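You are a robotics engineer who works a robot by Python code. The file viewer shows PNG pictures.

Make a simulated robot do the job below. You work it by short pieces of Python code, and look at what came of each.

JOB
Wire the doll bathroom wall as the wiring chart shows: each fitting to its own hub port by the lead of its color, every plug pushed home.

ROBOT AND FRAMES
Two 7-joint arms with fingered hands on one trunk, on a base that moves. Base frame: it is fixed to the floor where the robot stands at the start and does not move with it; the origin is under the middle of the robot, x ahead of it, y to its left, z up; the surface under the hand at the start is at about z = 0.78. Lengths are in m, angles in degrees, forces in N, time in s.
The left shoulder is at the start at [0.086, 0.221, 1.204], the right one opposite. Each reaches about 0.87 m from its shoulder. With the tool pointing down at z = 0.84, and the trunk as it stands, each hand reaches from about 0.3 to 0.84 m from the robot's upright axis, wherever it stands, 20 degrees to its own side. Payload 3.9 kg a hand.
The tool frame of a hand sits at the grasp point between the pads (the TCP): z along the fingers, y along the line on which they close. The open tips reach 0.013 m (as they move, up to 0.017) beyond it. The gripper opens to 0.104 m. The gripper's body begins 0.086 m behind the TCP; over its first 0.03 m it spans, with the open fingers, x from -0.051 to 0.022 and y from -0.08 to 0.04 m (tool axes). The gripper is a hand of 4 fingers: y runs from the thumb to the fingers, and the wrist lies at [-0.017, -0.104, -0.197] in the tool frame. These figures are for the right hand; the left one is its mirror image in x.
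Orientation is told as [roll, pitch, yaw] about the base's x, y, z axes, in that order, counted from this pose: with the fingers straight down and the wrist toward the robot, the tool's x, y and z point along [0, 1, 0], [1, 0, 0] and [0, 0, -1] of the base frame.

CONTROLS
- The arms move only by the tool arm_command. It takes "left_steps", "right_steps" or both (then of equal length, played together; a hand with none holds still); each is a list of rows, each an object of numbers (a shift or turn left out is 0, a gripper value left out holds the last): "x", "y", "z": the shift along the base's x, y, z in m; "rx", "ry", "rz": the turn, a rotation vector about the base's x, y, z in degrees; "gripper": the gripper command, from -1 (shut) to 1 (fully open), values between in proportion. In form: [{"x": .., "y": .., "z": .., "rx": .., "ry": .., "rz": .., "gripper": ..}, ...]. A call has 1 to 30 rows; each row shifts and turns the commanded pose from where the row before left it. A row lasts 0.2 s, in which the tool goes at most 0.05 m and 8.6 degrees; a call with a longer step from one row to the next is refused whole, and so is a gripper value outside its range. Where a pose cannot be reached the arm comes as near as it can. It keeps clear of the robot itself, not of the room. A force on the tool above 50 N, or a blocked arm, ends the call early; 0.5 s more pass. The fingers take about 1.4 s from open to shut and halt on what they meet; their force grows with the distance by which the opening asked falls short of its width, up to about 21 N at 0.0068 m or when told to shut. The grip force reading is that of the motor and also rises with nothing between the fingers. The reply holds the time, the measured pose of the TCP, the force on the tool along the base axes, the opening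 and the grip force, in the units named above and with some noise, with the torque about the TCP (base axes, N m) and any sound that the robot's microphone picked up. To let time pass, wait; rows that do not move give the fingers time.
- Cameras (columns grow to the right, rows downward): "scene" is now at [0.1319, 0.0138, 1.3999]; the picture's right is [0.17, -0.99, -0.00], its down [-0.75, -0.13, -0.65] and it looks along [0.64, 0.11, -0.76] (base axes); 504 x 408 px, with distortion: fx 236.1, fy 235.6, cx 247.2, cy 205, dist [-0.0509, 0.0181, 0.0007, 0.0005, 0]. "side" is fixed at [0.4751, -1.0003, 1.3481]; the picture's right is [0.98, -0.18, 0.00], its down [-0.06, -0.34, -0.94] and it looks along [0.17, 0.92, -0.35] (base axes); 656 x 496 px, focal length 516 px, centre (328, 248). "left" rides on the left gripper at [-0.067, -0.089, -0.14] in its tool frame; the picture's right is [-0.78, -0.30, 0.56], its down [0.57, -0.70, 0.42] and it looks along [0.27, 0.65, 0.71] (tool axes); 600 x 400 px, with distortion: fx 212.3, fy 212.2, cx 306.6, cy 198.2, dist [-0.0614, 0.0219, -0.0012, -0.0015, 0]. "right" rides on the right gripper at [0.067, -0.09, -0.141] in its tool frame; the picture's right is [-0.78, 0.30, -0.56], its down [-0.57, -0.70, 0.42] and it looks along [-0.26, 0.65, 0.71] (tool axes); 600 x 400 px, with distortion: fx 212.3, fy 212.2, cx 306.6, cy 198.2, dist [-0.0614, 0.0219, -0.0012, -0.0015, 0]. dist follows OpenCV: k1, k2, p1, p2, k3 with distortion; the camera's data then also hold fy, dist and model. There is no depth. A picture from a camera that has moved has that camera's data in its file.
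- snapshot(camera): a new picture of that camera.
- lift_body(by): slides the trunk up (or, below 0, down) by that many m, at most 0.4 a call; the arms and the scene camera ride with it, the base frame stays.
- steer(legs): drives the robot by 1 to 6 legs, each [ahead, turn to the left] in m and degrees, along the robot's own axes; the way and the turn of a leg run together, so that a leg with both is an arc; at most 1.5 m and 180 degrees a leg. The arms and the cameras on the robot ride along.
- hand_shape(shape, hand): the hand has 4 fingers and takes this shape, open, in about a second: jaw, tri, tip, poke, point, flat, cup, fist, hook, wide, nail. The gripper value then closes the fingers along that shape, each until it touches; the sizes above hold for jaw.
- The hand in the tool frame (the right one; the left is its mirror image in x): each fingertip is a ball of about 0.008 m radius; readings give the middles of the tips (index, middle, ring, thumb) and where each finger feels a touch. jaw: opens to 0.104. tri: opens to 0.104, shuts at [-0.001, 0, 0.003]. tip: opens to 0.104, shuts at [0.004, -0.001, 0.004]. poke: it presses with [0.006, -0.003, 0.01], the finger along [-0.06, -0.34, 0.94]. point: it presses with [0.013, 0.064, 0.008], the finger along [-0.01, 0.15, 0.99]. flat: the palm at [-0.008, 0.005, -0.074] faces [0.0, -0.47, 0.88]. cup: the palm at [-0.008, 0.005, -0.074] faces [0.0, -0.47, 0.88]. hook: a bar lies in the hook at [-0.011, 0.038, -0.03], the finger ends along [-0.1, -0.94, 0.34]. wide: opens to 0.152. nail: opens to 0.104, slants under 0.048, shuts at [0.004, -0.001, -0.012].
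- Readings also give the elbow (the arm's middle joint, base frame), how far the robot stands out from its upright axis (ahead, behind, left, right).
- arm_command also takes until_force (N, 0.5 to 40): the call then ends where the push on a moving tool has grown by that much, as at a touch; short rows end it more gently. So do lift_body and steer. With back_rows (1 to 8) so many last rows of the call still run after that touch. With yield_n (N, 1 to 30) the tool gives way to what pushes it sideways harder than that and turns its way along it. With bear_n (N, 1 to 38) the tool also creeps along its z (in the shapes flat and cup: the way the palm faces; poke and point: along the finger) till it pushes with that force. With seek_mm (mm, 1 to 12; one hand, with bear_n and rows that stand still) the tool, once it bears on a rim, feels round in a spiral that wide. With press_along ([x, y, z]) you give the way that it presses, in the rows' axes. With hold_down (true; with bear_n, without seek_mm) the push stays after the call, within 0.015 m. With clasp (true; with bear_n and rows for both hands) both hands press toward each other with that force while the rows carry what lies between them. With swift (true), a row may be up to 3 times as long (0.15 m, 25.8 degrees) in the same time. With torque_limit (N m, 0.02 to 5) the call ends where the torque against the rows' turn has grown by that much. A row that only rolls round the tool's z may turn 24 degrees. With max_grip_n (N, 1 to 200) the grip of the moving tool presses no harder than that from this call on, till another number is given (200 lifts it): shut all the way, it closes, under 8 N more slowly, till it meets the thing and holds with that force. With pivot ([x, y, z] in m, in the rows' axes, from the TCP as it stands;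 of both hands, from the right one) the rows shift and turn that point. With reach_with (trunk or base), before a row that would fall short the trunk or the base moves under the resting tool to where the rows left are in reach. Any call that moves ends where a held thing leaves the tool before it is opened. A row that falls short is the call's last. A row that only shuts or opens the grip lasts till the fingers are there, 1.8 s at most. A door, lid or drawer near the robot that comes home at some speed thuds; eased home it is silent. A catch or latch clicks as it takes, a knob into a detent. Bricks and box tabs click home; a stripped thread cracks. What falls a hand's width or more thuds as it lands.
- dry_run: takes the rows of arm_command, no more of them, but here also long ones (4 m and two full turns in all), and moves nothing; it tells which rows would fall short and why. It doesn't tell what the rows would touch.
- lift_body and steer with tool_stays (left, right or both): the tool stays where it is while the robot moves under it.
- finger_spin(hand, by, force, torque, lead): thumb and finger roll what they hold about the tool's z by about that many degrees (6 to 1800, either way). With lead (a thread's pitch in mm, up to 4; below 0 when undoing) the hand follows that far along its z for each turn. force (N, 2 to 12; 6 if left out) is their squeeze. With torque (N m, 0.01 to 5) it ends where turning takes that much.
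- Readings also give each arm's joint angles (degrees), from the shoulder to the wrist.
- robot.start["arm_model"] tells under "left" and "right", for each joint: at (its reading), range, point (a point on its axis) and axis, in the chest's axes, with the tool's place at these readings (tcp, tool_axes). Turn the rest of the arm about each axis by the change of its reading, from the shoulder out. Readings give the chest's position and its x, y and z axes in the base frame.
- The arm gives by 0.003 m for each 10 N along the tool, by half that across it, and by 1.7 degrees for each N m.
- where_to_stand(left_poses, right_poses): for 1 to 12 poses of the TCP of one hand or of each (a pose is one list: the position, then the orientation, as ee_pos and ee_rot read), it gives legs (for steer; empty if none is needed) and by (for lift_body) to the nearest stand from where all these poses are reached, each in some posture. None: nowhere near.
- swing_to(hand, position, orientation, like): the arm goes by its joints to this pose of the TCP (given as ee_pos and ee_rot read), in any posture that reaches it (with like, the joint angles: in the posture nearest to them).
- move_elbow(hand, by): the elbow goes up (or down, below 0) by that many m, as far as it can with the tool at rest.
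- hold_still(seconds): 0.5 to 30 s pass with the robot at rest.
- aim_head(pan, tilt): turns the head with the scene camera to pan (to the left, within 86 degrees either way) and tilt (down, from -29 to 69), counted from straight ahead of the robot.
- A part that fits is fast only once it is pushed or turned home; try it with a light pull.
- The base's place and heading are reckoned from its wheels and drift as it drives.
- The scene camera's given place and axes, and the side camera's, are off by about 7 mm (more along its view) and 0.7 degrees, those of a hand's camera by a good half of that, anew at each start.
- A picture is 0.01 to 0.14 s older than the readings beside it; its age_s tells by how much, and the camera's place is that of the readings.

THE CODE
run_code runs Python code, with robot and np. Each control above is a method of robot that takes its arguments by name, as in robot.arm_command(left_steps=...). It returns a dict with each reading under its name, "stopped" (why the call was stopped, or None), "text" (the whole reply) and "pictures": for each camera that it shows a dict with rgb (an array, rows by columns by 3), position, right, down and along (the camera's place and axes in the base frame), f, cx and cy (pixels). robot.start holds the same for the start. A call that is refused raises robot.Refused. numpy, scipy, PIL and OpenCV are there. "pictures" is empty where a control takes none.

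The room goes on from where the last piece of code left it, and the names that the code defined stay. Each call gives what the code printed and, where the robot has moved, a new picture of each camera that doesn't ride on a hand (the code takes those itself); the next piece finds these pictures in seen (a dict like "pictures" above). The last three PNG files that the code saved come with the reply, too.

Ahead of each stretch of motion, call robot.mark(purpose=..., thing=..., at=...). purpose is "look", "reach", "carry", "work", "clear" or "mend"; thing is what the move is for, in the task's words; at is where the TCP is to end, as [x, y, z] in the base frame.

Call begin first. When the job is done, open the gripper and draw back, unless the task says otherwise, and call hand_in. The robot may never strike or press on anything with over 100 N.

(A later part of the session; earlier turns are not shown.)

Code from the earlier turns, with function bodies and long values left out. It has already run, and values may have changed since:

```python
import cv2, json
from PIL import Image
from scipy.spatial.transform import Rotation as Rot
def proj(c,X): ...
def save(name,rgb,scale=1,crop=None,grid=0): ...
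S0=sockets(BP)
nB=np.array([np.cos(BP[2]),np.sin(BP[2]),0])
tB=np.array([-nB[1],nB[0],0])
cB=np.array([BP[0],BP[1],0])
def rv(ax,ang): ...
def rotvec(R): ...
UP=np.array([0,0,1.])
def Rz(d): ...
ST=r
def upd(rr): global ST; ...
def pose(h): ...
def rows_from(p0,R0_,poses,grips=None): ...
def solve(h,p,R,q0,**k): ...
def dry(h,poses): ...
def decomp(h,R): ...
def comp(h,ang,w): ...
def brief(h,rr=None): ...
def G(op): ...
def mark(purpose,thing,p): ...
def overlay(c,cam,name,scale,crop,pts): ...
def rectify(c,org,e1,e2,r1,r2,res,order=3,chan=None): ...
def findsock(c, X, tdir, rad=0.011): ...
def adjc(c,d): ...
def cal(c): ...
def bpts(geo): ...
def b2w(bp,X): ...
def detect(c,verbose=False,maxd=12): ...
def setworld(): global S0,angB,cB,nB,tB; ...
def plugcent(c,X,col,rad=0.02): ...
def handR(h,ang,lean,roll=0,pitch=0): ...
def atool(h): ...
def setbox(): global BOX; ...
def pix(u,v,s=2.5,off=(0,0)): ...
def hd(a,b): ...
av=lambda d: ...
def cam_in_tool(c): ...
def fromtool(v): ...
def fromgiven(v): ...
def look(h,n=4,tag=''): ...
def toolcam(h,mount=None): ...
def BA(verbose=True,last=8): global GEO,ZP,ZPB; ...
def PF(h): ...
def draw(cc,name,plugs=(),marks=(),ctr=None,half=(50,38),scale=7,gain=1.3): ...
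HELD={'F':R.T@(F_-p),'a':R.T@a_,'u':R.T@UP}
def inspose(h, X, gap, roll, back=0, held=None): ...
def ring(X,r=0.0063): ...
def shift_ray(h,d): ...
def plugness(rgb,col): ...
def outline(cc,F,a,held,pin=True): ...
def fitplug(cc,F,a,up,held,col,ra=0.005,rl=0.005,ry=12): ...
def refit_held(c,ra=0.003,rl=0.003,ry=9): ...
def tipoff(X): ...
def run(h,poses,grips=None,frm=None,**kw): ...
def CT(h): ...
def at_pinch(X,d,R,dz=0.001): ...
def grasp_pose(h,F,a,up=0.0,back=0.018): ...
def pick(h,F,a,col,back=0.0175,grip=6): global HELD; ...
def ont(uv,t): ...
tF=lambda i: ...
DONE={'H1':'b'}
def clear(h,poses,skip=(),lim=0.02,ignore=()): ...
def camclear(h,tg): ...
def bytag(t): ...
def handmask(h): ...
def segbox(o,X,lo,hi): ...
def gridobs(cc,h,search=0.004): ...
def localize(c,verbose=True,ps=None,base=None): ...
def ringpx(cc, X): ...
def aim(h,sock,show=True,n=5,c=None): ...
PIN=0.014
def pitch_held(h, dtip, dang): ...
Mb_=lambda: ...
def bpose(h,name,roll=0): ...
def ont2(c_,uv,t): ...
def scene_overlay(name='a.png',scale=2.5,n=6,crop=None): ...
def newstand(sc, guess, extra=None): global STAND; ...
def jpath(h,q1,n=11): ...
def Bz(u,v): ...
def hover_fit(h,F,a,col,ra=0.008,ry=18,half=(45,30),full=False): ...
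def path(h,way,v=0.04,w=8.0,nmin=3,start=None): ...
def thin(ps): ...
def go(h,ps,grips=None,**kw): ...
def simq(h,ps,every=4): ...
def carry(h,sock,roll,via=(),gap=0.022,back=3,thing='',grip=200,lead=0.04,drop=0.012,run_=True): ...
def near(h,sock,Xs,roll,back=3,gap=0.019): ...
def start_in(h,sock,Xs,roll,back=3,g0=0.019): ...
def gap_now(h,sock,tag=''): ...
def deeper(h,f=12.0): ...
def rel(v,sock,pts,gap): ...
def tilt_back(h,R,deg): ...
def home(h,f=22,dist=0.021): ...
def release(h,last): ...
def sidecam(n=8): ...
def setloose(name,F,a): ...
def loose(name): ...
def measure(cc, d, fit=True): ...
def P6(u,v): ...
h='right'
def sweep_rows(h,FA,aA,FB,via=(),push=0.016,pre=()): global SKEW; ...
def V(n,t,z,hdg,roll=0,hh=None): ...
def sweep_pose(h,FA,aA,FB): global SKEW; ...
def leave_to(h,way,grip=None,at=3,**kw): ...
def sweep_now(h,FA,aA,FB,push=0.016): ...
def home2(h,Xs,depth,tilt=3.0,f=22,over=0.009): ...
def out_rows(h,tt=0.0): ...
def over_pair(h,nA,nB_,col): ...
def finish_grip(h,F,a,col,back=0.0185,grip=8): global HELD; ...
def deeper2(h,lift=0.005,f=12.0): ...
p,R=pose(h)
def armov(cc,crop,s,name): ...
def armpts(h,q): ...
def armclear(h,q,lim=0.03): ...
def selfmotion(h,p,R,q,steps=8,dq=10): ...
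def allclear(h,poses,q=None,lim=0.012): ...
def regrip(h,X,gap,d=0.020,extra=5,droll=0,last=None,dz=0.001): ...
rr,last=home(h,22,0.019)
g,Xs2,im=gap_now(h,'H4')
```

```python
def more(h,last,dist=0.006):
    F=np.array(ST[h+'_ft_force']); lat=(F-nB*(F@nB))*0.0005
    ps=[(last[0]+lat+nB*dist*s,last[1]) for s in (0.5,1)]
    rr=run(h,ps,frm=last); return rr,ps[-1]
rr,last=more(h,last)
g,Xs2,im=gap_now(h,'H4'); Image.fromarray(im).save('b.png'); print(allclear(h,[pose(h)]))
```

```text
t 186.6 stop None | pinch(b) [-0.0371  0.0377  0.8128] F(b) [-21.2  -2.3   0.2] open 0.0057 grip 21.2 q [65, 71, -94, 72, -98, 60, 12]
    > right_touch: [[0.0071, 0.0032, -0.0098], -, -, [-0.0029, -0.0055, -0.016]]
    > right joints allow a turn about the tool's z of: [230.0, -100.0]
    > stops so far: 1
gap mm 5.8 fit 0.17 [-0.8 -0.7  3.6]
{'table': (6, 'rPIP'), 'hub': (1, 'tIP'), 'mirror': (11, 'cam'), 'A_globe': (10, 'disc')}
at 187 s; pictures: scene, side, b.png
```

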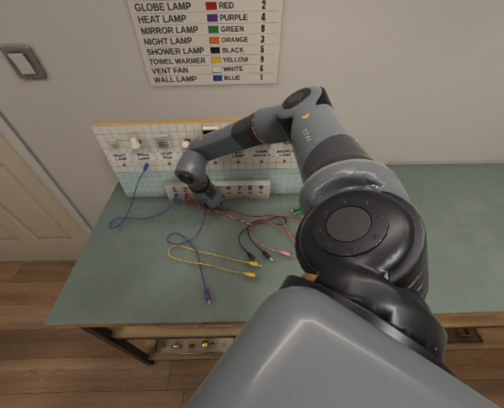

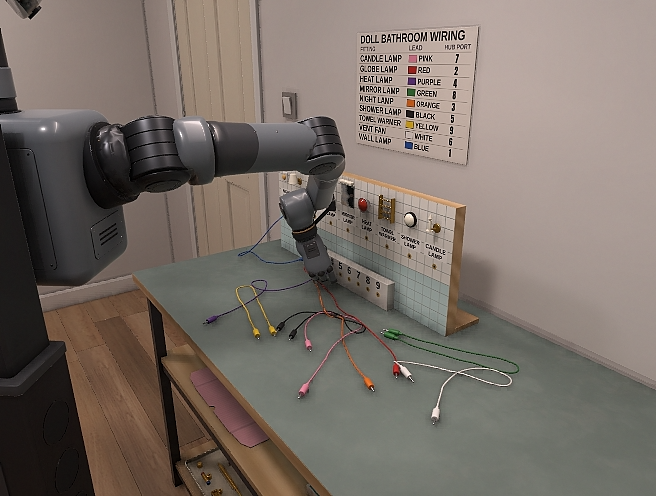

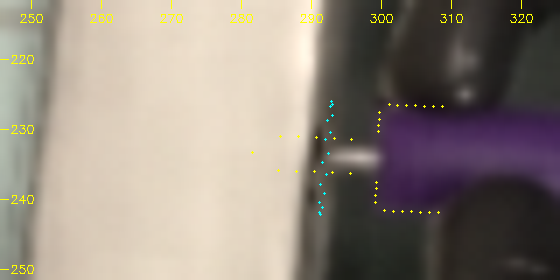

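```python
def wrench(h,X):
    p,R=pose(h); F=np.array(ST[h+'_ft_force']); T=np.array(ST[h+'_wrist_torque']); M=T+np.cross(p-X,F)
    tips=np.array(ST[h+'_fingertips']); tb=(p+tips@R.T-X)@Mb_().T*1e3
    print('F(b)',(Mb_()@F).round(1),'M about pin',(Mb_()@M).round(3),'index',tb[0].round(1),'thumb',tb[3].round(1)); return Mb_()@F,Mb_()@M
wrench(h,Xs2+nB*0.004); print(ST['text'])
```

```text
F(b) [-21.2  -2.3   0.2] M about pin [ 0.001  0.087 -0.088] index [-16.5 -12.4  -3.1] thumb [-24.2   7.9   6.6]
t: 186.6
left_ee_pos: [-0.0654, 0.332, 1.0261]
left_ee_rot: [-22.3, 9.6, 171.4]
left_ft_force: [-0.2, -0.6, 0.1]
left_wrist_torque: [-0.01, -0.02, 0.02]
left_opening: 0.0231
left_grip_force: 0.0
left_shape: nail
left_fingertips: [[-0.0087, 0.0182, -0.0128], [0.0109, -0.0042, -0.0456], [0.0304, -0.0069, -0.054], [-0.0003, -0.0189, -0.0134]]
left_joint angles: [18.5, 79.8, -20.0, 143.8, 53.4, -114.7, 160.0]
left_elbow: [-0.3129, 0.0816, 1.1533]
right_ee_pos: [0.7155, 0.2492, 0.8005]
right_ee_rot: [21.9, 35.7, -83.0]
right_ft_force: [-18.5, -10.7, 0.2]
right_wrist_torque: [0.08, -0.12, -0.19]
right_opening: 0.0057
right_grip_force: 21.2
right_shape: nail
right_fingertips: [[0.0082, 0.0082, -0.013], [-0.0111, -0.0019, -0.0573], [-0.0308, -0.0056, -0.0643], [-0.0049, -0.0115, -0.0159]]
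right_touch: [[0.0071, 0.0032, -0.0098], -, -, [-0.0029, -0.0055, -0.016]]
right_joint angles: [65.3, 71.3, -94.0, 71.9, -98.4, 59.7, 11.9]
right_elbow: [0.6372, -0.0602, 1.1923]
right joints allow a turn about the tool's z of: [230.0, -100.0]
trunk travel left (down, up): [-0.651, 0.289]
robot x, y, heading: [0.129, -0.1967, 74.5]
stands out: [0.609, 0.24, 0.573, 0.521]
chest position: [0.1276, -0.1971, 1.1982]
chest axes: [[0.2654, 0.9641, 0.0021], [-0.9641, 0.2654, -0.0024], [-0.0029, -0.0014, 1.0]]
head pan, tilt: [-52.1, 47.0]
stops so far: 1
at 187 s; pictures: none, as the robot has not moved
```

```python
p,R=pose(h)
for yw in (0,-8,-12,-16):
    for dr in (0,3):
        R2=rv(nB,np.radians(dr))@Rz(yw)@last[1]
        t_=at_pinch(Xs2,0.027,R2,0.001); tips=np.array([[0.0085,0.0085,-0.013],[0.001,-0.013,-0.013]]); tb=(t_[0]+tips@R2.T-Xs2)@Mb_().T*1e3
        print(yw,dr,allclear(h,[at_pinch(Xs2,d,R2,0.001) for d in (0.027,0.016)]),tb.round(1).tolist())
```

```text
0 0 {'table': (5, 'rPIP'), 'hub': (4, 'tIP'), 'plugH3': (11, 'thb'), 'A_globe': (10, 'disc')} [[-26.4, -11.0, -3.9], [-27.5, 9.2, 6.4]]
0 3 {'table': (5, 'rPIP'), 'hub': (4, 'tIP'), 'plugH3': (12, 'thb')} [[-26.4, -10.8, -4.5], [-27.5, 8.9, 6.9]]
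-8 0 {'table': (5, 'rPIP'), 'hub': (0, 'tIP'), 'plugH3': (11, 'thb'), 'A_globe': (0, 'disc')} [[-27.9, -11.0, -3.9], [-26.2, 9.2, 6.4]]
-8 3 {'table': (5, 'iDIP'), 'hub': (0, 'tIP'), 'plugH3': (12, 'thb'), 'A_globe': (8, 'disc')} [[-27.9, -10.7, -4.5], [-26.2, 8.9, 6.8]]
-12 0 {'table': (5, 'rPIP'), 'hub': (-2, 'tIP'), 'plugH3': (11, 'thb'), 'A_globe': (-4, 'disc')} [[-28.7, -10.9, -3.9], [-25.6, 9.1, 6.4]]
-12 3 {'table': (5, 'iDIP'), 'hub': (-2, 'tIP'), 'A_globe': (3, 'disc')} [[-28.7, -10.6, -4.5], [-25.6, 8.8, 6.8]]
-16 0 {'table': (5, 'rPIP'), 'hub': (-4, 'tIP'), 'plugH3': (12, 'thb'), 'A_globe': (-9, 'disc')} [[-29.4, -10.8, -3.9], [-24.9, 9.0, 6.4]]
-16 3 {'table': (5, 'iDIP'), 'hub': (-4, 'tIP'), 'A_globe': (-2, 'disc')} [[-29.4, -10.5, -4.5], [-24.9, 8.7, 6.8]]
at 187 s; pictures: none, as the robot has not moved
```

```python
def regrip(h,X,gap,d=0.020,extra=5,droll=0,yaw=10,last=None,dz=0.001,dry_=False):
    p,R=pose(h)
    if last: R=last[1]
    s=1 if h=='right' else -1
    R2=rv(nB,np.radians(s*droll))@Rz(-s*yaw)@tilt_back(h,R,extra); t1=at_pinch(X,gap+d,R2,dz); p1=p-nB*0.0015; Rm=Rot.from_rotvec(rotvec(R2@R.T)/2).as_matrix()@R
    print(allclear(h,[t1,(t1[0]+nB*(gap+0.004),R2)]))
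    if dry_: return
    pre=[((last[0]+p1)/2,R)] if last else []
    run(h,pre+[(p1,R),(p1,R),((p1+t1[0])/2,Rm),t1,t1],[None]*len(pre)+[None,G(0.018),None,None,-1],frm=last,max_grip_n=200)
regrip(h,Xs2,0.0068,extra=0,droll=3.5,yaw=10,last=last)
g,Xs2,im=gap_now(h,'H4'); Image.fromarray(im).save('b.png'); wrench(h,Xs2+nB*0.004)
```

```text
{'table': (5, 'iDIP'), 'hub': (-1, 'tIP'), 'A_globe': (7, 'disc')}
t 189.9 stop None | pinch(b) [-0.0498  0.0394  0.812 ] F(b) [ 1.5  0.1 -1.2] open 0.0063 grip 10.7 q [65, 72, -93, 74, -98, 60, 24]
    > right_touch: [[0.0061, 0.0029, -0.013], -, -, [0.0019, -0.0083, -0.0132]]
    > right joints allow a turn about the tool's z of: [210.0, -120.0]
    > stops so far: 1
gap mm 6.4 fit 0.22 [-1.4  0.8 -1.3]
F(b) [ 1.5  0.1 -1.2] M about pin [0.01  0.013 0.01 ] index [-29.9  -9.4  -4.4] thumb [-28.    9.7   8. ]
at 190 s; pictures: scene, side, b.png
```

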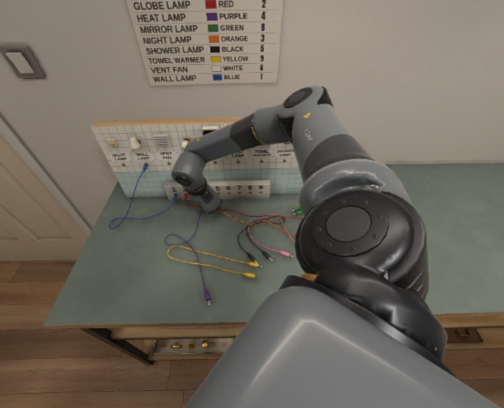

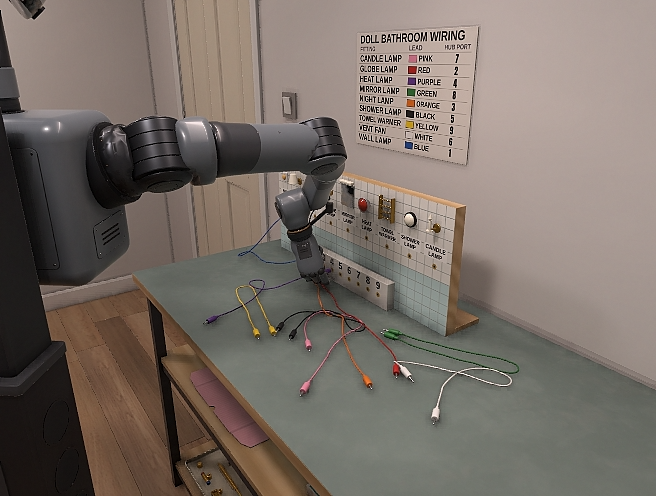

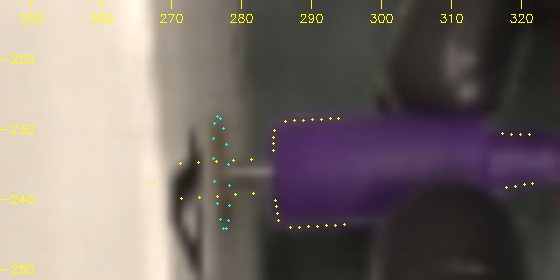

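```python
def home3(h,dist=0.018,bias=0.001,f=25):
    p,R=pose(h); s=1 if h=='right' else -1; n=int(np.ceil(dist/0.003))
    ps=[(p+nB*dist*i/n+tB*s*bias*min(1,1.5*i/n),R) for i in range(1,n+1)]
    rr=run(h,ps,until_force=f); return rr,(None if rr['stopped'] else ps[-1])
rr,last=home3(h)
g,Xs2,im=gap_now(h,'H4'); Image.fromarray(im).save('b.png'); wrench(h,Xs2+nB*0.004)
```

```text
t 191.9 stop None | pinch(b) [-0.0395  0.0398  0.8124] F(b) [-12.6  -4.7   0.3] open 0.0044 grip 20.2 q [65, 71, -92, 71, -97, 60, 22]
    > right_touch: [[0.0063, 0.0043, -0.0115], -, -, [-0.001, -0.0058, -0.0142]]
    > right joints allow a turn about the tool's z of: [210.0, -120.0]
    > heard: snap
    > stops so far: 1
gap mm 1.0 fit 0.21 [ 4.   0.3 -0.8]
F(b) [-12.6  -4.7   0.3] M about pin [0.005 0.039 0.005] index [-20.5  -9.6  -3.8] thumb [-22.5   9.3   6.6]
at 192 s; pictures: scene, side, b.png
```

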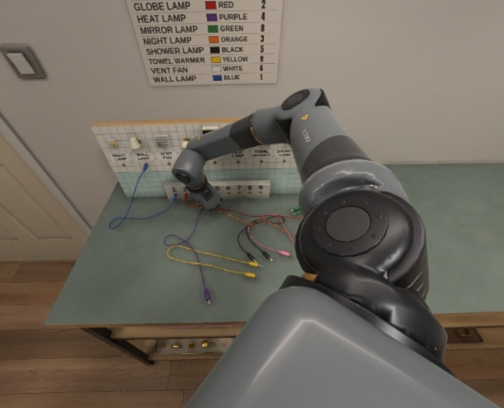

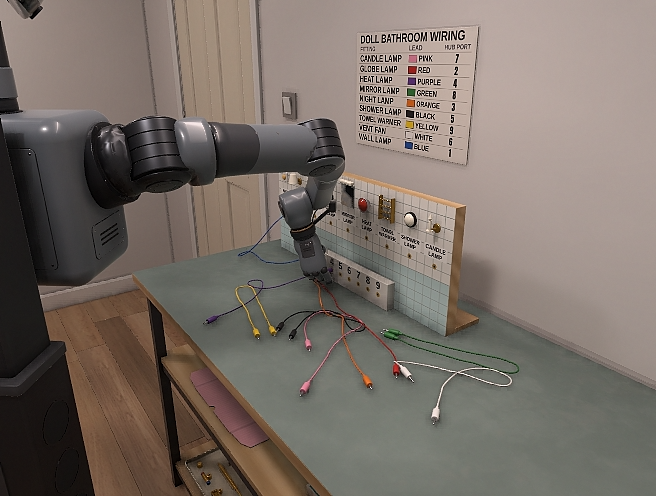

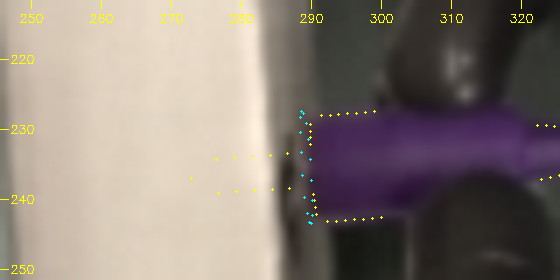

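```python
DONE['H4']='u'
sc_=sidecam(); save('a.png',sc_['rgb']*1.2,7,(235,290,395,410),10)
def topview(cc,name='b.png',nr=(-0.45,0.0),tr=(-0.6,0.25),res=0.0008):
    ns=np.arange(nr[1],nr[0],-res); ts=np.arange(tr[1],tr[0],-res); N,T=np.meshgrid(ns,ts,indexing='ij')
    X=cB+N.reshape(-1,1)*nB+T.reshape(-1,1)*tB; X[:,2]=0.785; uv=proj(cc,X).astype(np.float32)
    a=cv2.remap(np.clip(cc['rgb']*1.2,0,255).astype(np.uint8),uv[:,0].reshape(N.shape),uv[:,1].reshape(N.shape),cv2.INTER_CUBIC)
    for t_ in np.arange(np.ceil(tr[0]*20)/20,tr[1],0.05):
        x=int((tr[1]-t_)/res); cv2.line(a,(x,0),(x,8),(255,255,0),1); cv2.putText(a,'%.2f'%t_,(x-16,22),0,0.4,(255,255,0),1)
    for n_ in np.arange(np.ceil(nr[0]*20)/20,nr[1],0.05):
        y=int((nr[1]-n_)/res); cv2.line(a,(0,y),(8,y),(255,255,0),1); cv2.putText(a,'%.2f'%n_,(10,y+4),0,0.4,(255,255,0),1)
    Image.fromarray(a).save(name); return a
topview(sc_);
```

```text
at 192 s; pictures: a.png, b.png
```

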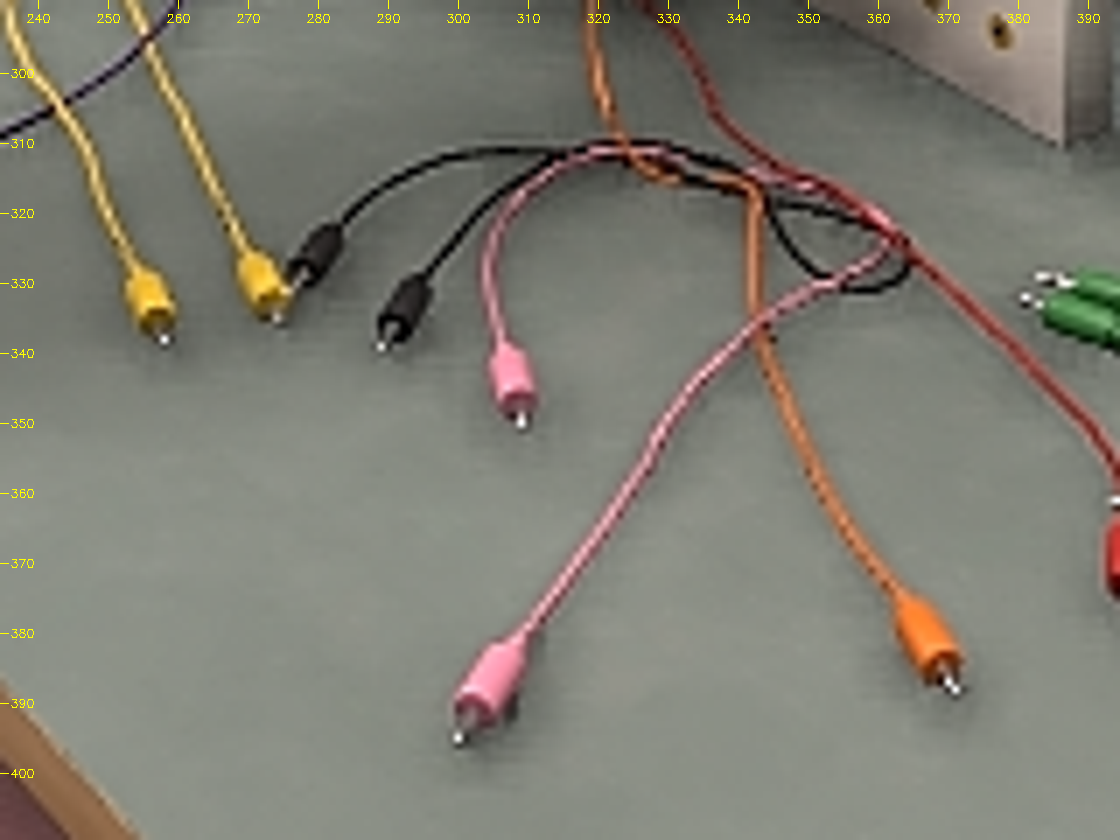

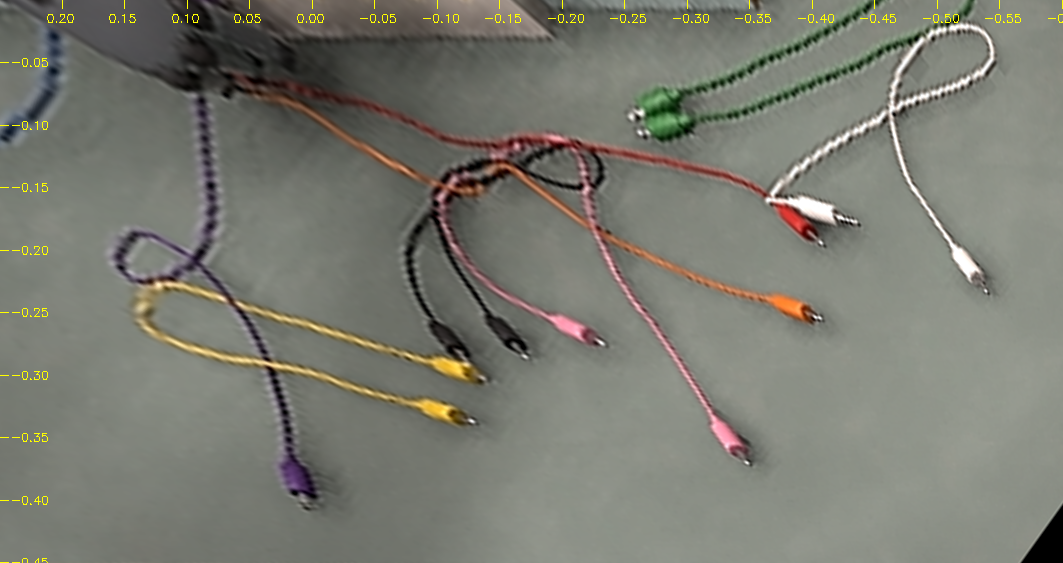

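```python
def P7(u,v): return pix(u,v,7,(235,290))
o_=measure(sc_,{'kA':(P7(332,230),P7(288,293)),'kB':(P7(420,282),P7(381,348)),'pA':(P7(507,347),P7(522,425)),'pB':(P7(510,648),P7(458,740)),'yA':(P7(252,256),P7(280,320)),'yB':(P7(141,273),P7(166,342)),'oB':(P7(912,603),P7(957,690))})
draw(sc_,'a.png',o_,ctr=(285,332),half=(45,25),scale=10)
FA,aA=loose('kA'); FB,aB=loose('kB')
B,Rs,side=sweep_pose(h,FA,aA,FB); print('lateral',(FB-FA)@side,'axial',(FB-FA)@aA)
way=[V(-0.14,0.02,0.868,-28,10),V(-0.21,-0.04,0.87,-90),(B+UP*0.028,Rs)]
ps,gr=leave_to(h,way,G(0.066),at=6); print(len(ps),allclear(h,ps)); print(dry(h,thin(ps))[:200]); simq(h,ps)
```

```text
kA [-0.281 -0.118] -141 0.56 [ 2.2  0.8 -1. ]
kB [-0.276 -0.163] -140 0.64 [ 2.4  0.2 -1.4]
pA [-0.269 -0.223] -114 0.27 [5.5 0.5 3.8]
pB [-0.36  -0.341] -144 0.28 [ 2.   0.7 -1.7]
yA [-0.301 -0.13 ] -108 0.2 [ 7.1 -1.5 -0.8]
yB [-0.334 -0.118] -107 0.21 [ 4.3 -0.3  1.2]
oB [-0.251 -0.397] -109 0.29 [ 4.1 -0.8  2.9]
lateral 0.03848635285102014 axial 0.024715020407406304
22 {'table': (10, 'rPIP'), 'hub': (1, 'tIP'), 'plugH4': (0, 'idx'), 'A_globe': (4, 'disc')}
every row is in reach
right fingertips at the last pose, as now bent (base frame): [[0.533, 0.023, 0.834], [0.559, 0.048, 0.869], [0.572, 0.063, 0.868], [0.555, 0.022, 0.833]]
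3 [65, 75, -89, 84, -102, 65, 30] 0.0 el [-0.24 -0.23  1.21] wr [-0.17  0.06  1.03]
7 [70, 68, -91, 76, -86, 91, 35] 0.0 el [-0.23 -0.19  1.2 ] wr [-0.16  0.11  1.06]
11 [68, 70, -93, 72, -69, 93, 56] 0.0 el [-0.23 -0.2   1.2 ] wr [-0.13  0.09  1.05]
15 [60, 79, -90, 78, -54, 85, 76] 0.0 el [-0.24 -0.25  1.2 ] wr [-0.11  0.02  1.04]
19 [42, 95, -86, 96, -40, 62, 88] 0.0 el [-0.27 -0.33  1.22] wr [-0.14 -0.09  1.01]
21 [35, 99, -84, 102, -35, 54, 88] 0.0 el [-0.28 -0.35  1.23] wr [-0.16 -0.13  1.  ]
at 192 s; pictures: scene, side, a.png
```

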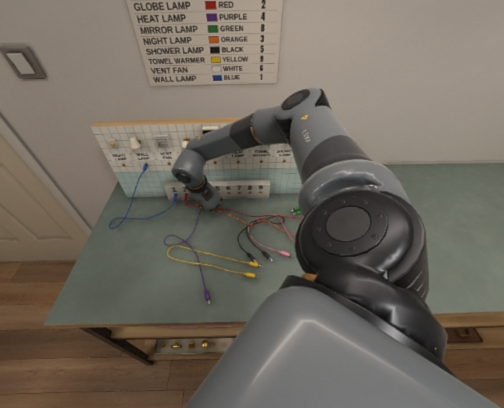

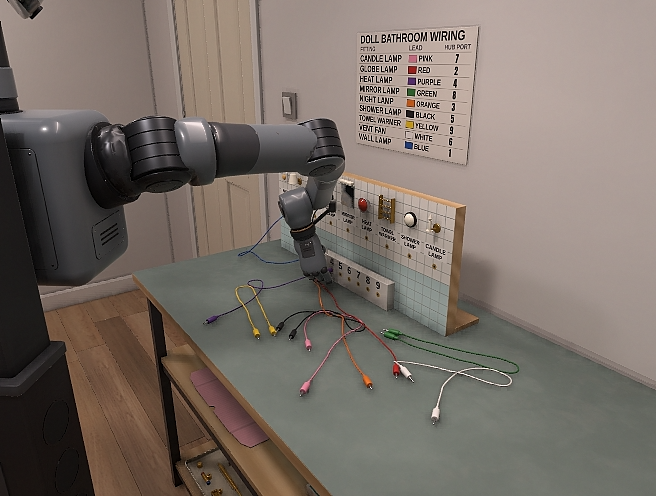

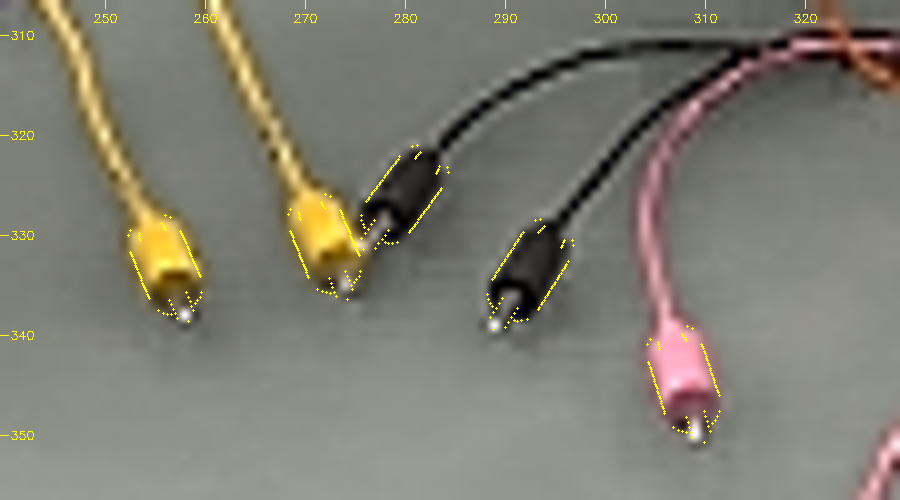

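```python
def release(h,last,op=0.021,bk=0.0015):
    p,R=pose(h); frm=last or (p,R); R=frm[1]; t1=(p-nB*bk,R)
    run(h,[((frm[0]+t1[0])/2,R),t1,t1],[None,None,G(op)],frm=frm)
mark('clear','purple lead, hub port 4',ps[3][0]); release(h,last)
ps,gr=leave_to(h,way,G(0.066),at=6)
mark('reach','black lead',grasp_pose(h,FA,aA)[0])
go(h,ps,gr)
o_=over_pair(h,'kA','kB','k')
```

```text
t 193.3 stop None | pinch(b) [-0.0421  0.0397  0.8131] F(b) [-0.5 -0.3  1.5] open 0.0218 grip 0.0 q [65, 71, -92, 72, -98, 60, 22]
    > right joints allow a turn about the tool's z of: [210.0, -120.0]
    > stops so far: 1
t 198.2 stop None | pinch(b) [-0.2891 -0.0967  0.8342] F(b) [-0.5  0.2  0.1] open 0.0657 grip 0.1 q [39, 100, -89, 102, -34, 53, 88]
    > right joints allow a turn about the tool's z of: [50.0, -290.0]
    > stops so far: 1
kA 0.13 [12.2 -6.7  9.1]
kB 0.3 [-2.9  0.2  1.1]
at 198 s; pictures: scene, side, b.png, a.png
```

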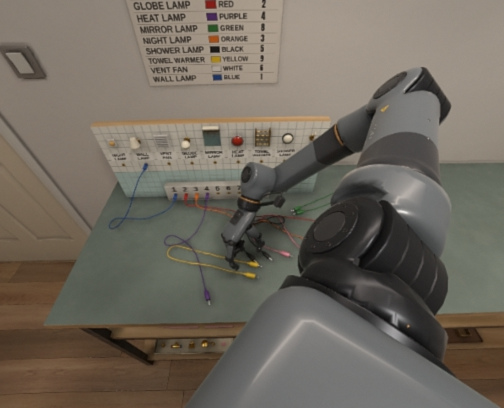

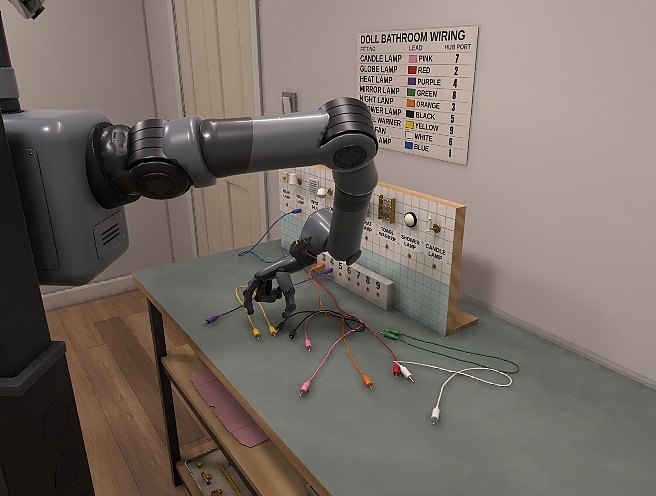

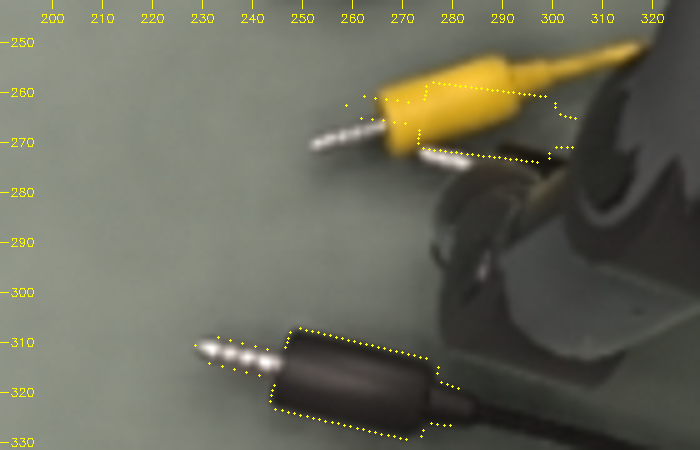

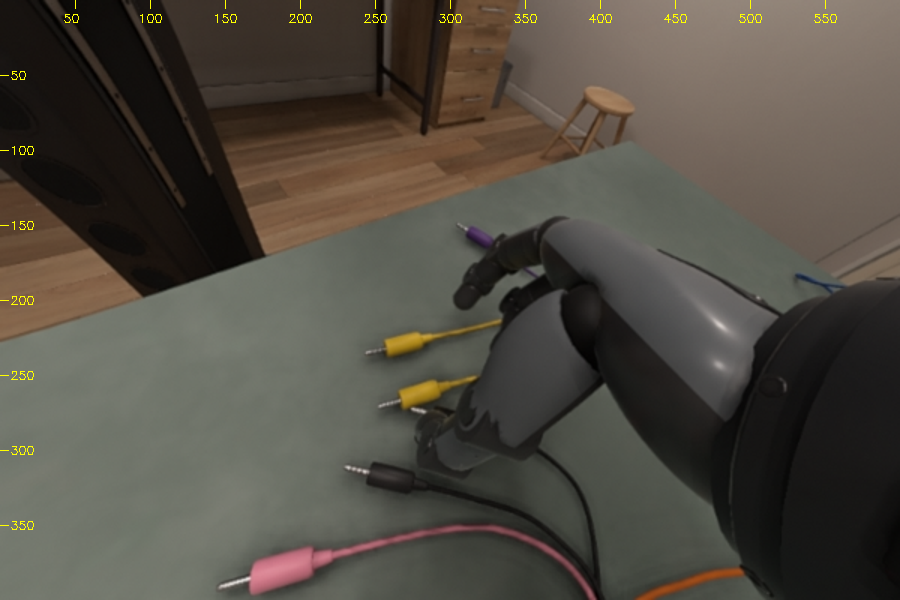

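```python
dk=o_[1][0]-loose('kB')[0]; setloose('kB',*o_[1][:2]); setloose('kA',loose('kA')[0]+dk,loose('kA')[1])
FA,aA=loose('kA'); FB,aB=loose('kB')
sweep_now(h,FA,aA,FB,push=0.018)
c,F_,a_=hover_fit(h,FA,aA,'k',ra=0.005,ry=12,full=True)
```

```text
t 200.9 stop None | pinch(b) [-0.2662 -0.1051  0.8084] F(b) [ 0.3 -0.3  0.7] open 0.0248 grip 7.1 q [37, 98, -89, 99, -31, 48, 91]
    > right joints allow a turn about the tool's z of: [40.0, -290.0]
    > stops so far: 1
plug fit 0.2 [ 1.2 -0.8 -0.9] face(b) [-0.2803 -0.116   0.786 ] heading(b) -141.6
at 201 s; pictures: scene, side, b.png, a.png
```

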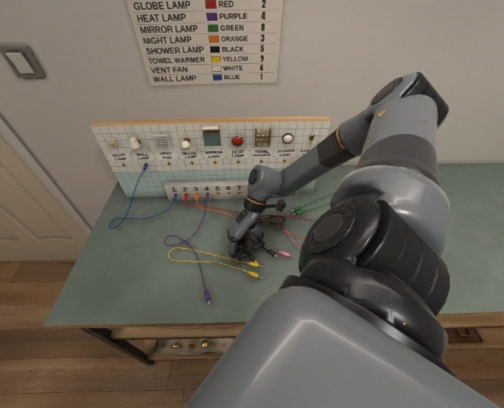

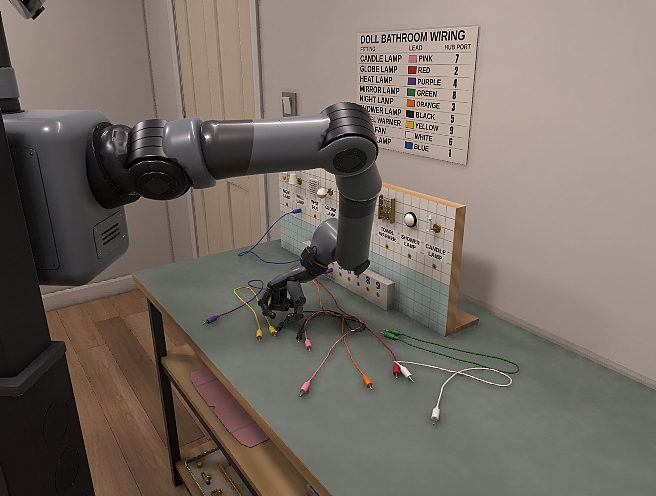

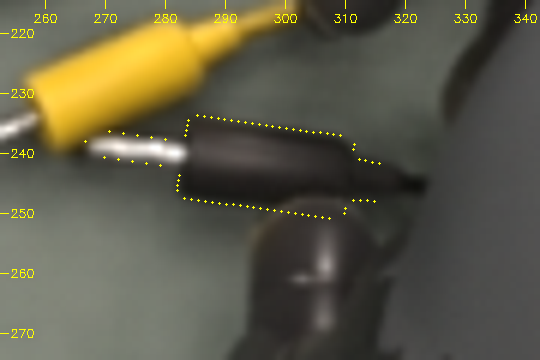

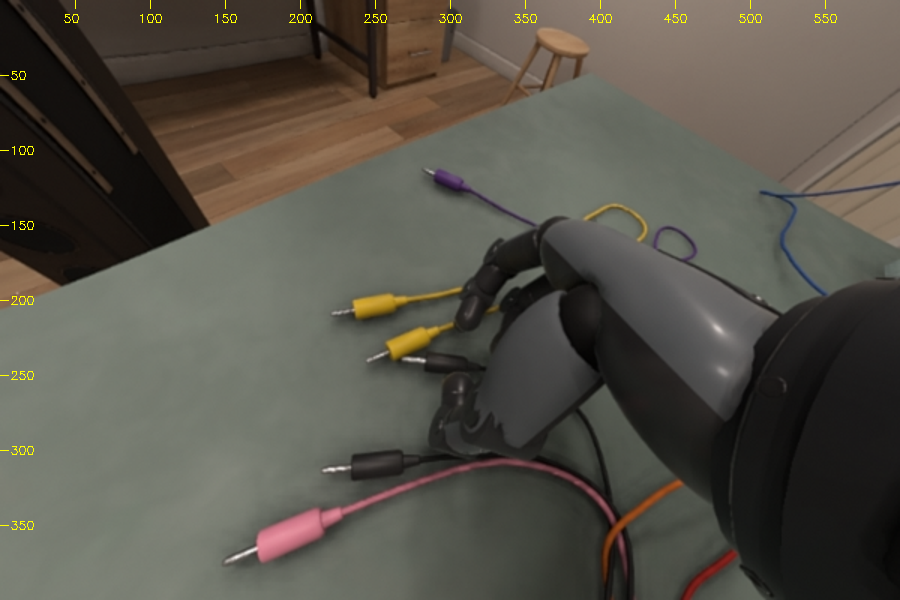

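```python
def pick2(h,F,a,col,back=0.0185,grip=6):
    global HELD
    g=grasp_pose(h,F,a,0.0012,back); p,R=pose(h)
    g1=(g[0]+UP*0.009,g[1]); ps=[g1,(g[0]+UP*0.003,g[1]),g]
    if np.linalg.norm(g1[0]-p)>0.025 or np.degrees(np.linalg.norm(rotvec(g[1]@R.T)))>8: ps=path(h,[(g[0]+UP*0.014,g[1])],v=0.02,w=7,nmin=2)+ps[1:]
    upd(robot.arm_command(**{h+'_steps':rows_from(p,R,ps)}))
    if ST['stopped']: brief(h); raise RuntimeError('stopped')
    upd(robot.arm_command(**{h+'_steps':[{},{},{}]},bear_n=3,press_along=[0,0,-1])); print('down z',round((pose(h)[0]+pose(h)[1]@CT(h))[2],4),ST.get(h+'_touch'))
    upd(robot.arm_command(**{h+'_steps':[dict(gripper=-1)]},bear_n=3,press_along=[0,0,-1],max_grip_n=grip))
    if ST[h+'_grip_force']<2.5: upd(robot.arm_command(**{h+'_steps':[dict(gripper=-1),{}]},max_grip_n=8))
    brief(h)
    p,R=pose(h); cz=(p+R@CT(h)); F0=cz+a*back-UP*0.0042
    HELD=dict(F=R.T@(F0-p),a=R.T@a,u=R.T@UP,col=col)
    c=look(h,tag='shut'); F_,a_=refit_held(c,0.004,0.003,12)
    draw(cal(c),'b.png',[(F_,a_,True)],ctr=(298,238) if h=='right' else (315,238),half=(45,25),scale=7)
    pitch_held(h,-0.0024,0)
    return c,F_,a_
c,F_,a_=pick2(h,F_,a_,'k')
qH=np.array([65,71,-92,72,-98,60,12.])
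def options(h,sock,rolls,q,extra=5,yaw=10,back=3):
    s=1 if h=='right' else -1
    for roll in rolls:
        t0=inspose(h,S0[sock],0.006,roll,back); t0=(t0[0]+UP*0.004+nB*0.002,t0[1]); R2=Rz(-s*yaw)@tilt_back(h,t0[1],extra)
        print(roll,allclear(h,[inspose(h,S0[sock],0.022,roll,back),t0],q),'\n    push',allclear(h,[at_pinch(S0[sock],d,R2,0.001) for d in (0.027,0.015)],q))
options(h,'H5',(16,20,24,28),qH)
```

```text
down z 0.7905 [[0.0044, 0.0201, -0.0056], None, None, None]
t 203.7 stop None | pinch(b) [-0.266  -0.1058  0.7882] F(b) [-1.  -0.1  2. ] open 0.0079 grip 5.9 q [39, 96, -94, 97, -29, 46, 88]
    > right_touch: [[0.0055, 0.0032, -0.0113], -, -, [0.001, -0.0082, -0.0108]]
    > right joints allow a turn about the tool's z of: [40.0, -290.0]
    > stops so far: 1
held fit 0.18 [-1.13  1.41  5.06] F [ 0.0176 -0.0083 -0.0019] a [ 0.854 -0.347  0.389] tip px [267.5 233. ]
16 {'board': (1, 'cam2'), 'hub': (6, 'tIP'), 'mirror': (-2, 'cam2'), 'plugH4': (5, 'tIP'), 'A_globe': (4, 'disc'), 'A_mirror': (12, 'disc'), 'A_mbar': (9, 'disc')} 
    push {'table': (10, 'rPIP'), 'board': (7, 'cam2'), 'hub': (-5, 'tIP'), 'mirror': (3, 'cam2'), 'plugH4': (5, 'tIP'), 'A_globe': (-11, 'disc')}
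20 {'table': (11, 'iDIP'), 'board': (1, 'cam2'), 'hub': (6, 'tIP'), 'mirror': (-3, 'cam2'), 'plugH4': (8, 'tIP'), 'A_mirror': (11, 'disc'), 'A_mbar': (6, 'disc')} 
    push {'table': (9, 'rPIP'), 'board': (9, 'cam2'), 'hub': (-4, 'tIP'), 'mirror': (5, 'cam2'), 'plugH4': (8, 'tIP'), 'A_globe': (2, 'disc')}
24 {'table': (8, 'iDIP'), 'board': (1, 'cam2'), 'hub': (6, 'tIP'), 'mirror': (-3, 'cam2'), 'plugH4': (10, 'tIP'), 'A_mirror': (11, 'disc'), 'A_mbar': (6, 'disc')} 
    push {'table': (8, 'rPIP'), 'board': (11, 'cam2'), 'hub': (-4, 'tIP'), 'mirror': (7, 'cam2'), 'plugH4': (11, 'tIP')}
28 {'table': (6, 'iDIP'), 'board': (1, 'cam2'), 'hub': (6, 'tIP'), 'mirror': (-3, 'cam2'), 'A_mirror': (11, 'disc'), 'A_mbar': (7, 'disc')} 
    push {'table': (6, 'iDIP'), 'hub': (-4, 'tIP'), 'mirror': (10, 'cam2')}
at 204 s; pictures: scene, side, b.png
```

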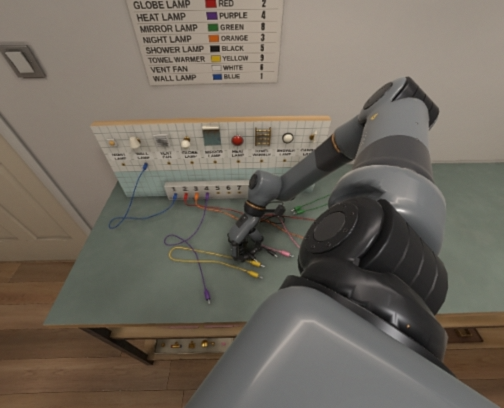

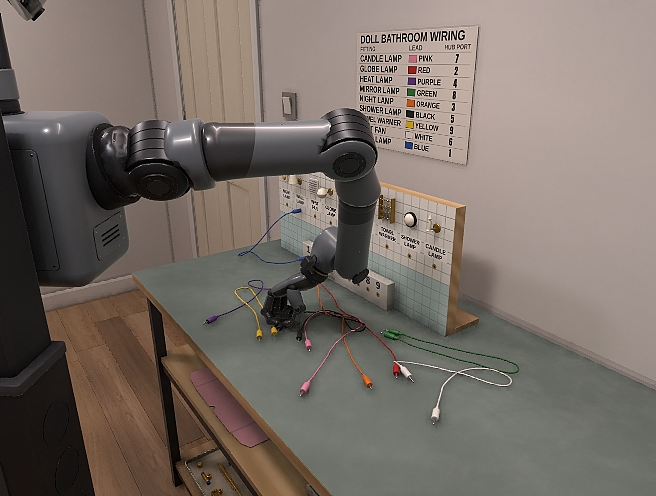

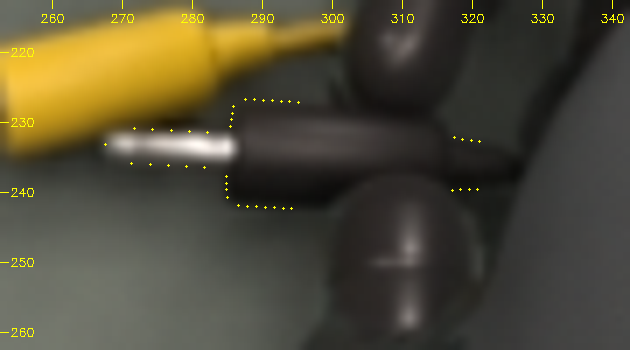

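```python
roll,back=25,4.5
via=[V(-0.245,-0.075,0.845,-118),V(-0.18,-0.01,0.855,-55,8)]
ps=carry(h,'H5',roll,via,back=back,run_=False); print(allclear(h,ps[2:]))
tg=carry(h,'H5',roll,via,back=back,thing='black lead to hub port 5')
c,Xs=aim(h,'H5'); save('a.png',c['rgb'],1.5,grid=50)
print(allclear(h,[inspose(h,Xs,0.006,roll,back)]))
```

```text
23 path {'table': (7, 'iDIP'), 'plugH4': (10, 'tIP')} | in {'table': (7, 'iDIP'), 'board': (8, 'cam2'), 'hub': (8, 'tIP'), 'mirror': (4, 'cam2'), 'plugH4': (10, 'tIP')}
every row is in reach
right fingertips at the last pose, as now bent (base frame): [[0.711, 0.188, 0.806], [0.683, 0.182, 0.836], [0.662, 0.183, 0.84], [0.702, 0.207, 0.816]]
{'table': (7, 'iDIP'), 'plugH4': (10, 'tIP')}
23 path {'table': (7, 'iDIP'), 'plugH4': (10, 'tIP')} | in {'table': (7, 'iDIP'), 'board': (8, 'cam2'), 'hub': (8, 'tIP'), 'mirror': (4, 'cam2'), 'plugH4': (10, 'tIP')}
t 209.0 stop None | pinch(b) [-0.0634 -0.001   0.8112] F(b) [ 0.6  0.3 -0.4] open 0.0016 grip 9.8 q [64, 77, -94, 79, -95, 63, 12]
    > right_touch: [[0.0054, 0.0023, -0.0101], -, -, [0.001, -0.0078, -0.0112]]
    > right joints allow a turn about the tool's z of: [220.0, -100.0]
    > stops so far: 1
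held fit 0.21 [-0.82  3.18  5.65] F [ 0.0162 -0.012  -0.0043] a [ 0.814 -0.438  0.382] tip px [268.3 238.8]
loc [] lines 62 inl 57 shift(b) [ 1.27 -1.23 -1.02] rot [ 0.03 -0.04  0.08] res 
tip - socket [-7.73  3.12  2.  ] axis [4.5 6.7] ring off (np.float64(0.24), np.float64(-1.3))
{'table': (8, 'iDIP'), 'board': (2, 'cam2'), 'hub': (6, 'tIP'), 'mirror': (-2, 'cam2'), 'plugH4': (10, 'tIP'), 'A_mirror': (8, 'disc'), 'A_mbar': (7, 'disc')}
at 209 s; pictures: scene, side, b.png, a.png
```

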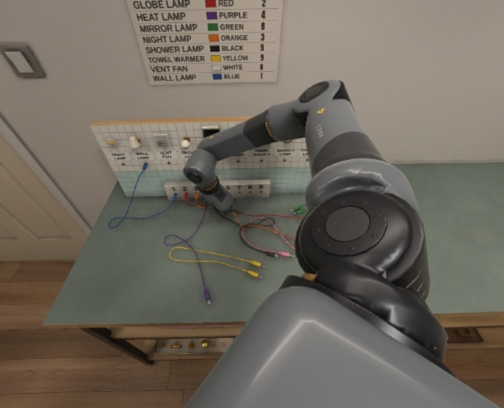

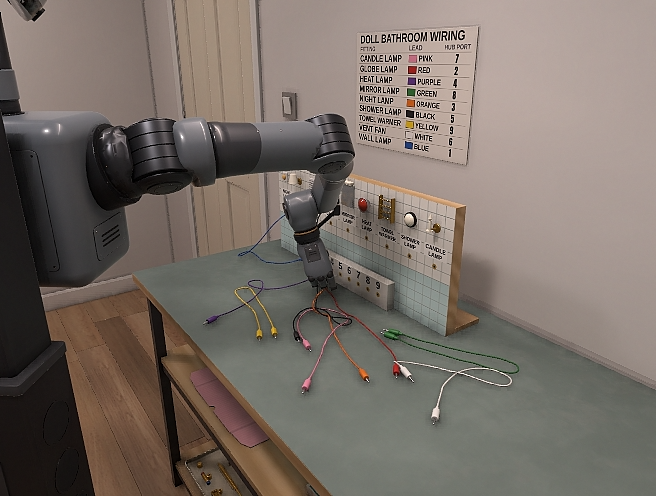

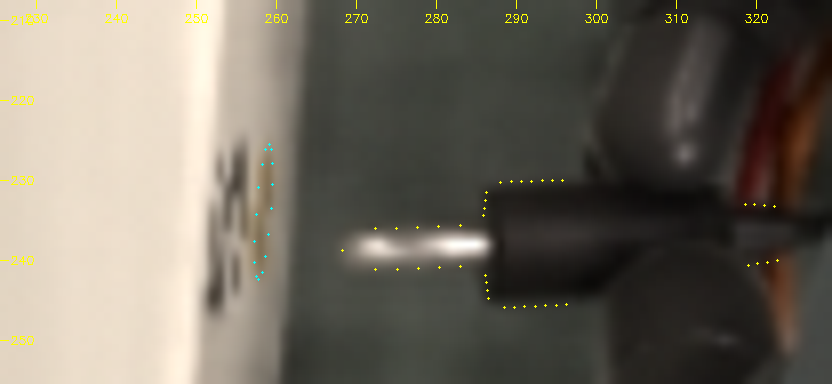

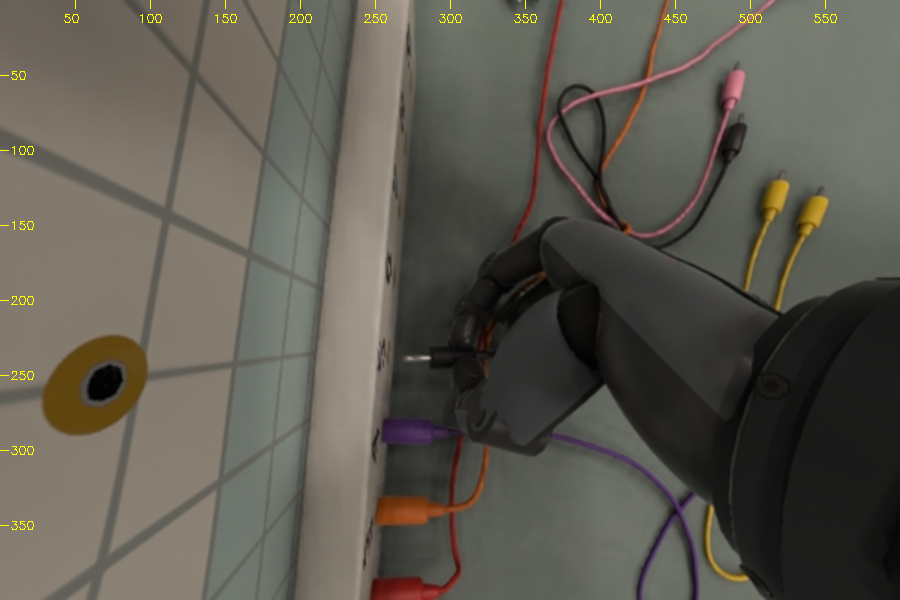

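```python
def tip_pose(X,d,R): return (X+nB*d-R@(HELD['F']+HELD['a']*PIN),R)
def enter(h,sock,Xs,R=None,d0=-0.007):
    R=pose(h)[1] if R is None else R
    ds=[d for d in (-0.005,-0.0025,-0.001,0.001,0.003,0.005,0.007) if d>d0+0.0005]
    run(h,[tip_pose(Xs,d,R) for d in ds],until_force=3.5)
    c=look(h,3,tag=sock+' touch'); F_,a_=refit_held(c); c['obs']={}; m_,c2=localize(c,False); Xs2=m_(S0[sock])
    off=(F_+a_*PIN-Xs2)@Mb_().T*1e3; print('by picture',off.round(2),'axis',np.degrees([a_@tB,a_[2]]).round(1))
    draw(cal(c),'b.png',[(F_,a_,True)],[ring(Xs2)],ctr=(325,232) if h=='left' else (286,232),half=(40,20),scale=7,gain=1.5)
    return off,Xs2
mark('work','black plug into hub port 5',inspose(h,Xs,0,roll,back)[0])
off,Xs=enter(h,'H5',Xs)
```

```text
t 211.0 stop stopped in row 6 (right hand): the force on the tool changed by as much as was asked; the commanded pose now lies on the row's line, as far along as the tool got | pinch(b) [-0.054  -0.004   0.8092] F(b) [-0.6  0.3  0. ] open 0.001 grip 15.3 q [64, 77, -93, 77, -95, 63, 10]
    > right_touch: [[0.0049, 0.0024, -0.0091], -, -, [-0.0003, -0.0067, -0.0087]]
    > right joints allow a turn about the tool's z of: [220.0, -100.0]
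    > stops so far: 1
    > stopped in row 6 (right hand): the force on the tool changed by as much as was asked; the commanded pose now lies on the row's line, as far along as the tool got
held fit 0.2 [-1.21  0.77  3.14] F [ 0.0149 -0.0122 -0.0048] a [ 0.789 -0.486  0.377] tip px [270.  240.6]
by picture [-1.09  1.5   0.98] axis [7.  8.2]
at 211 s; pictures: scene, side, b.png
```

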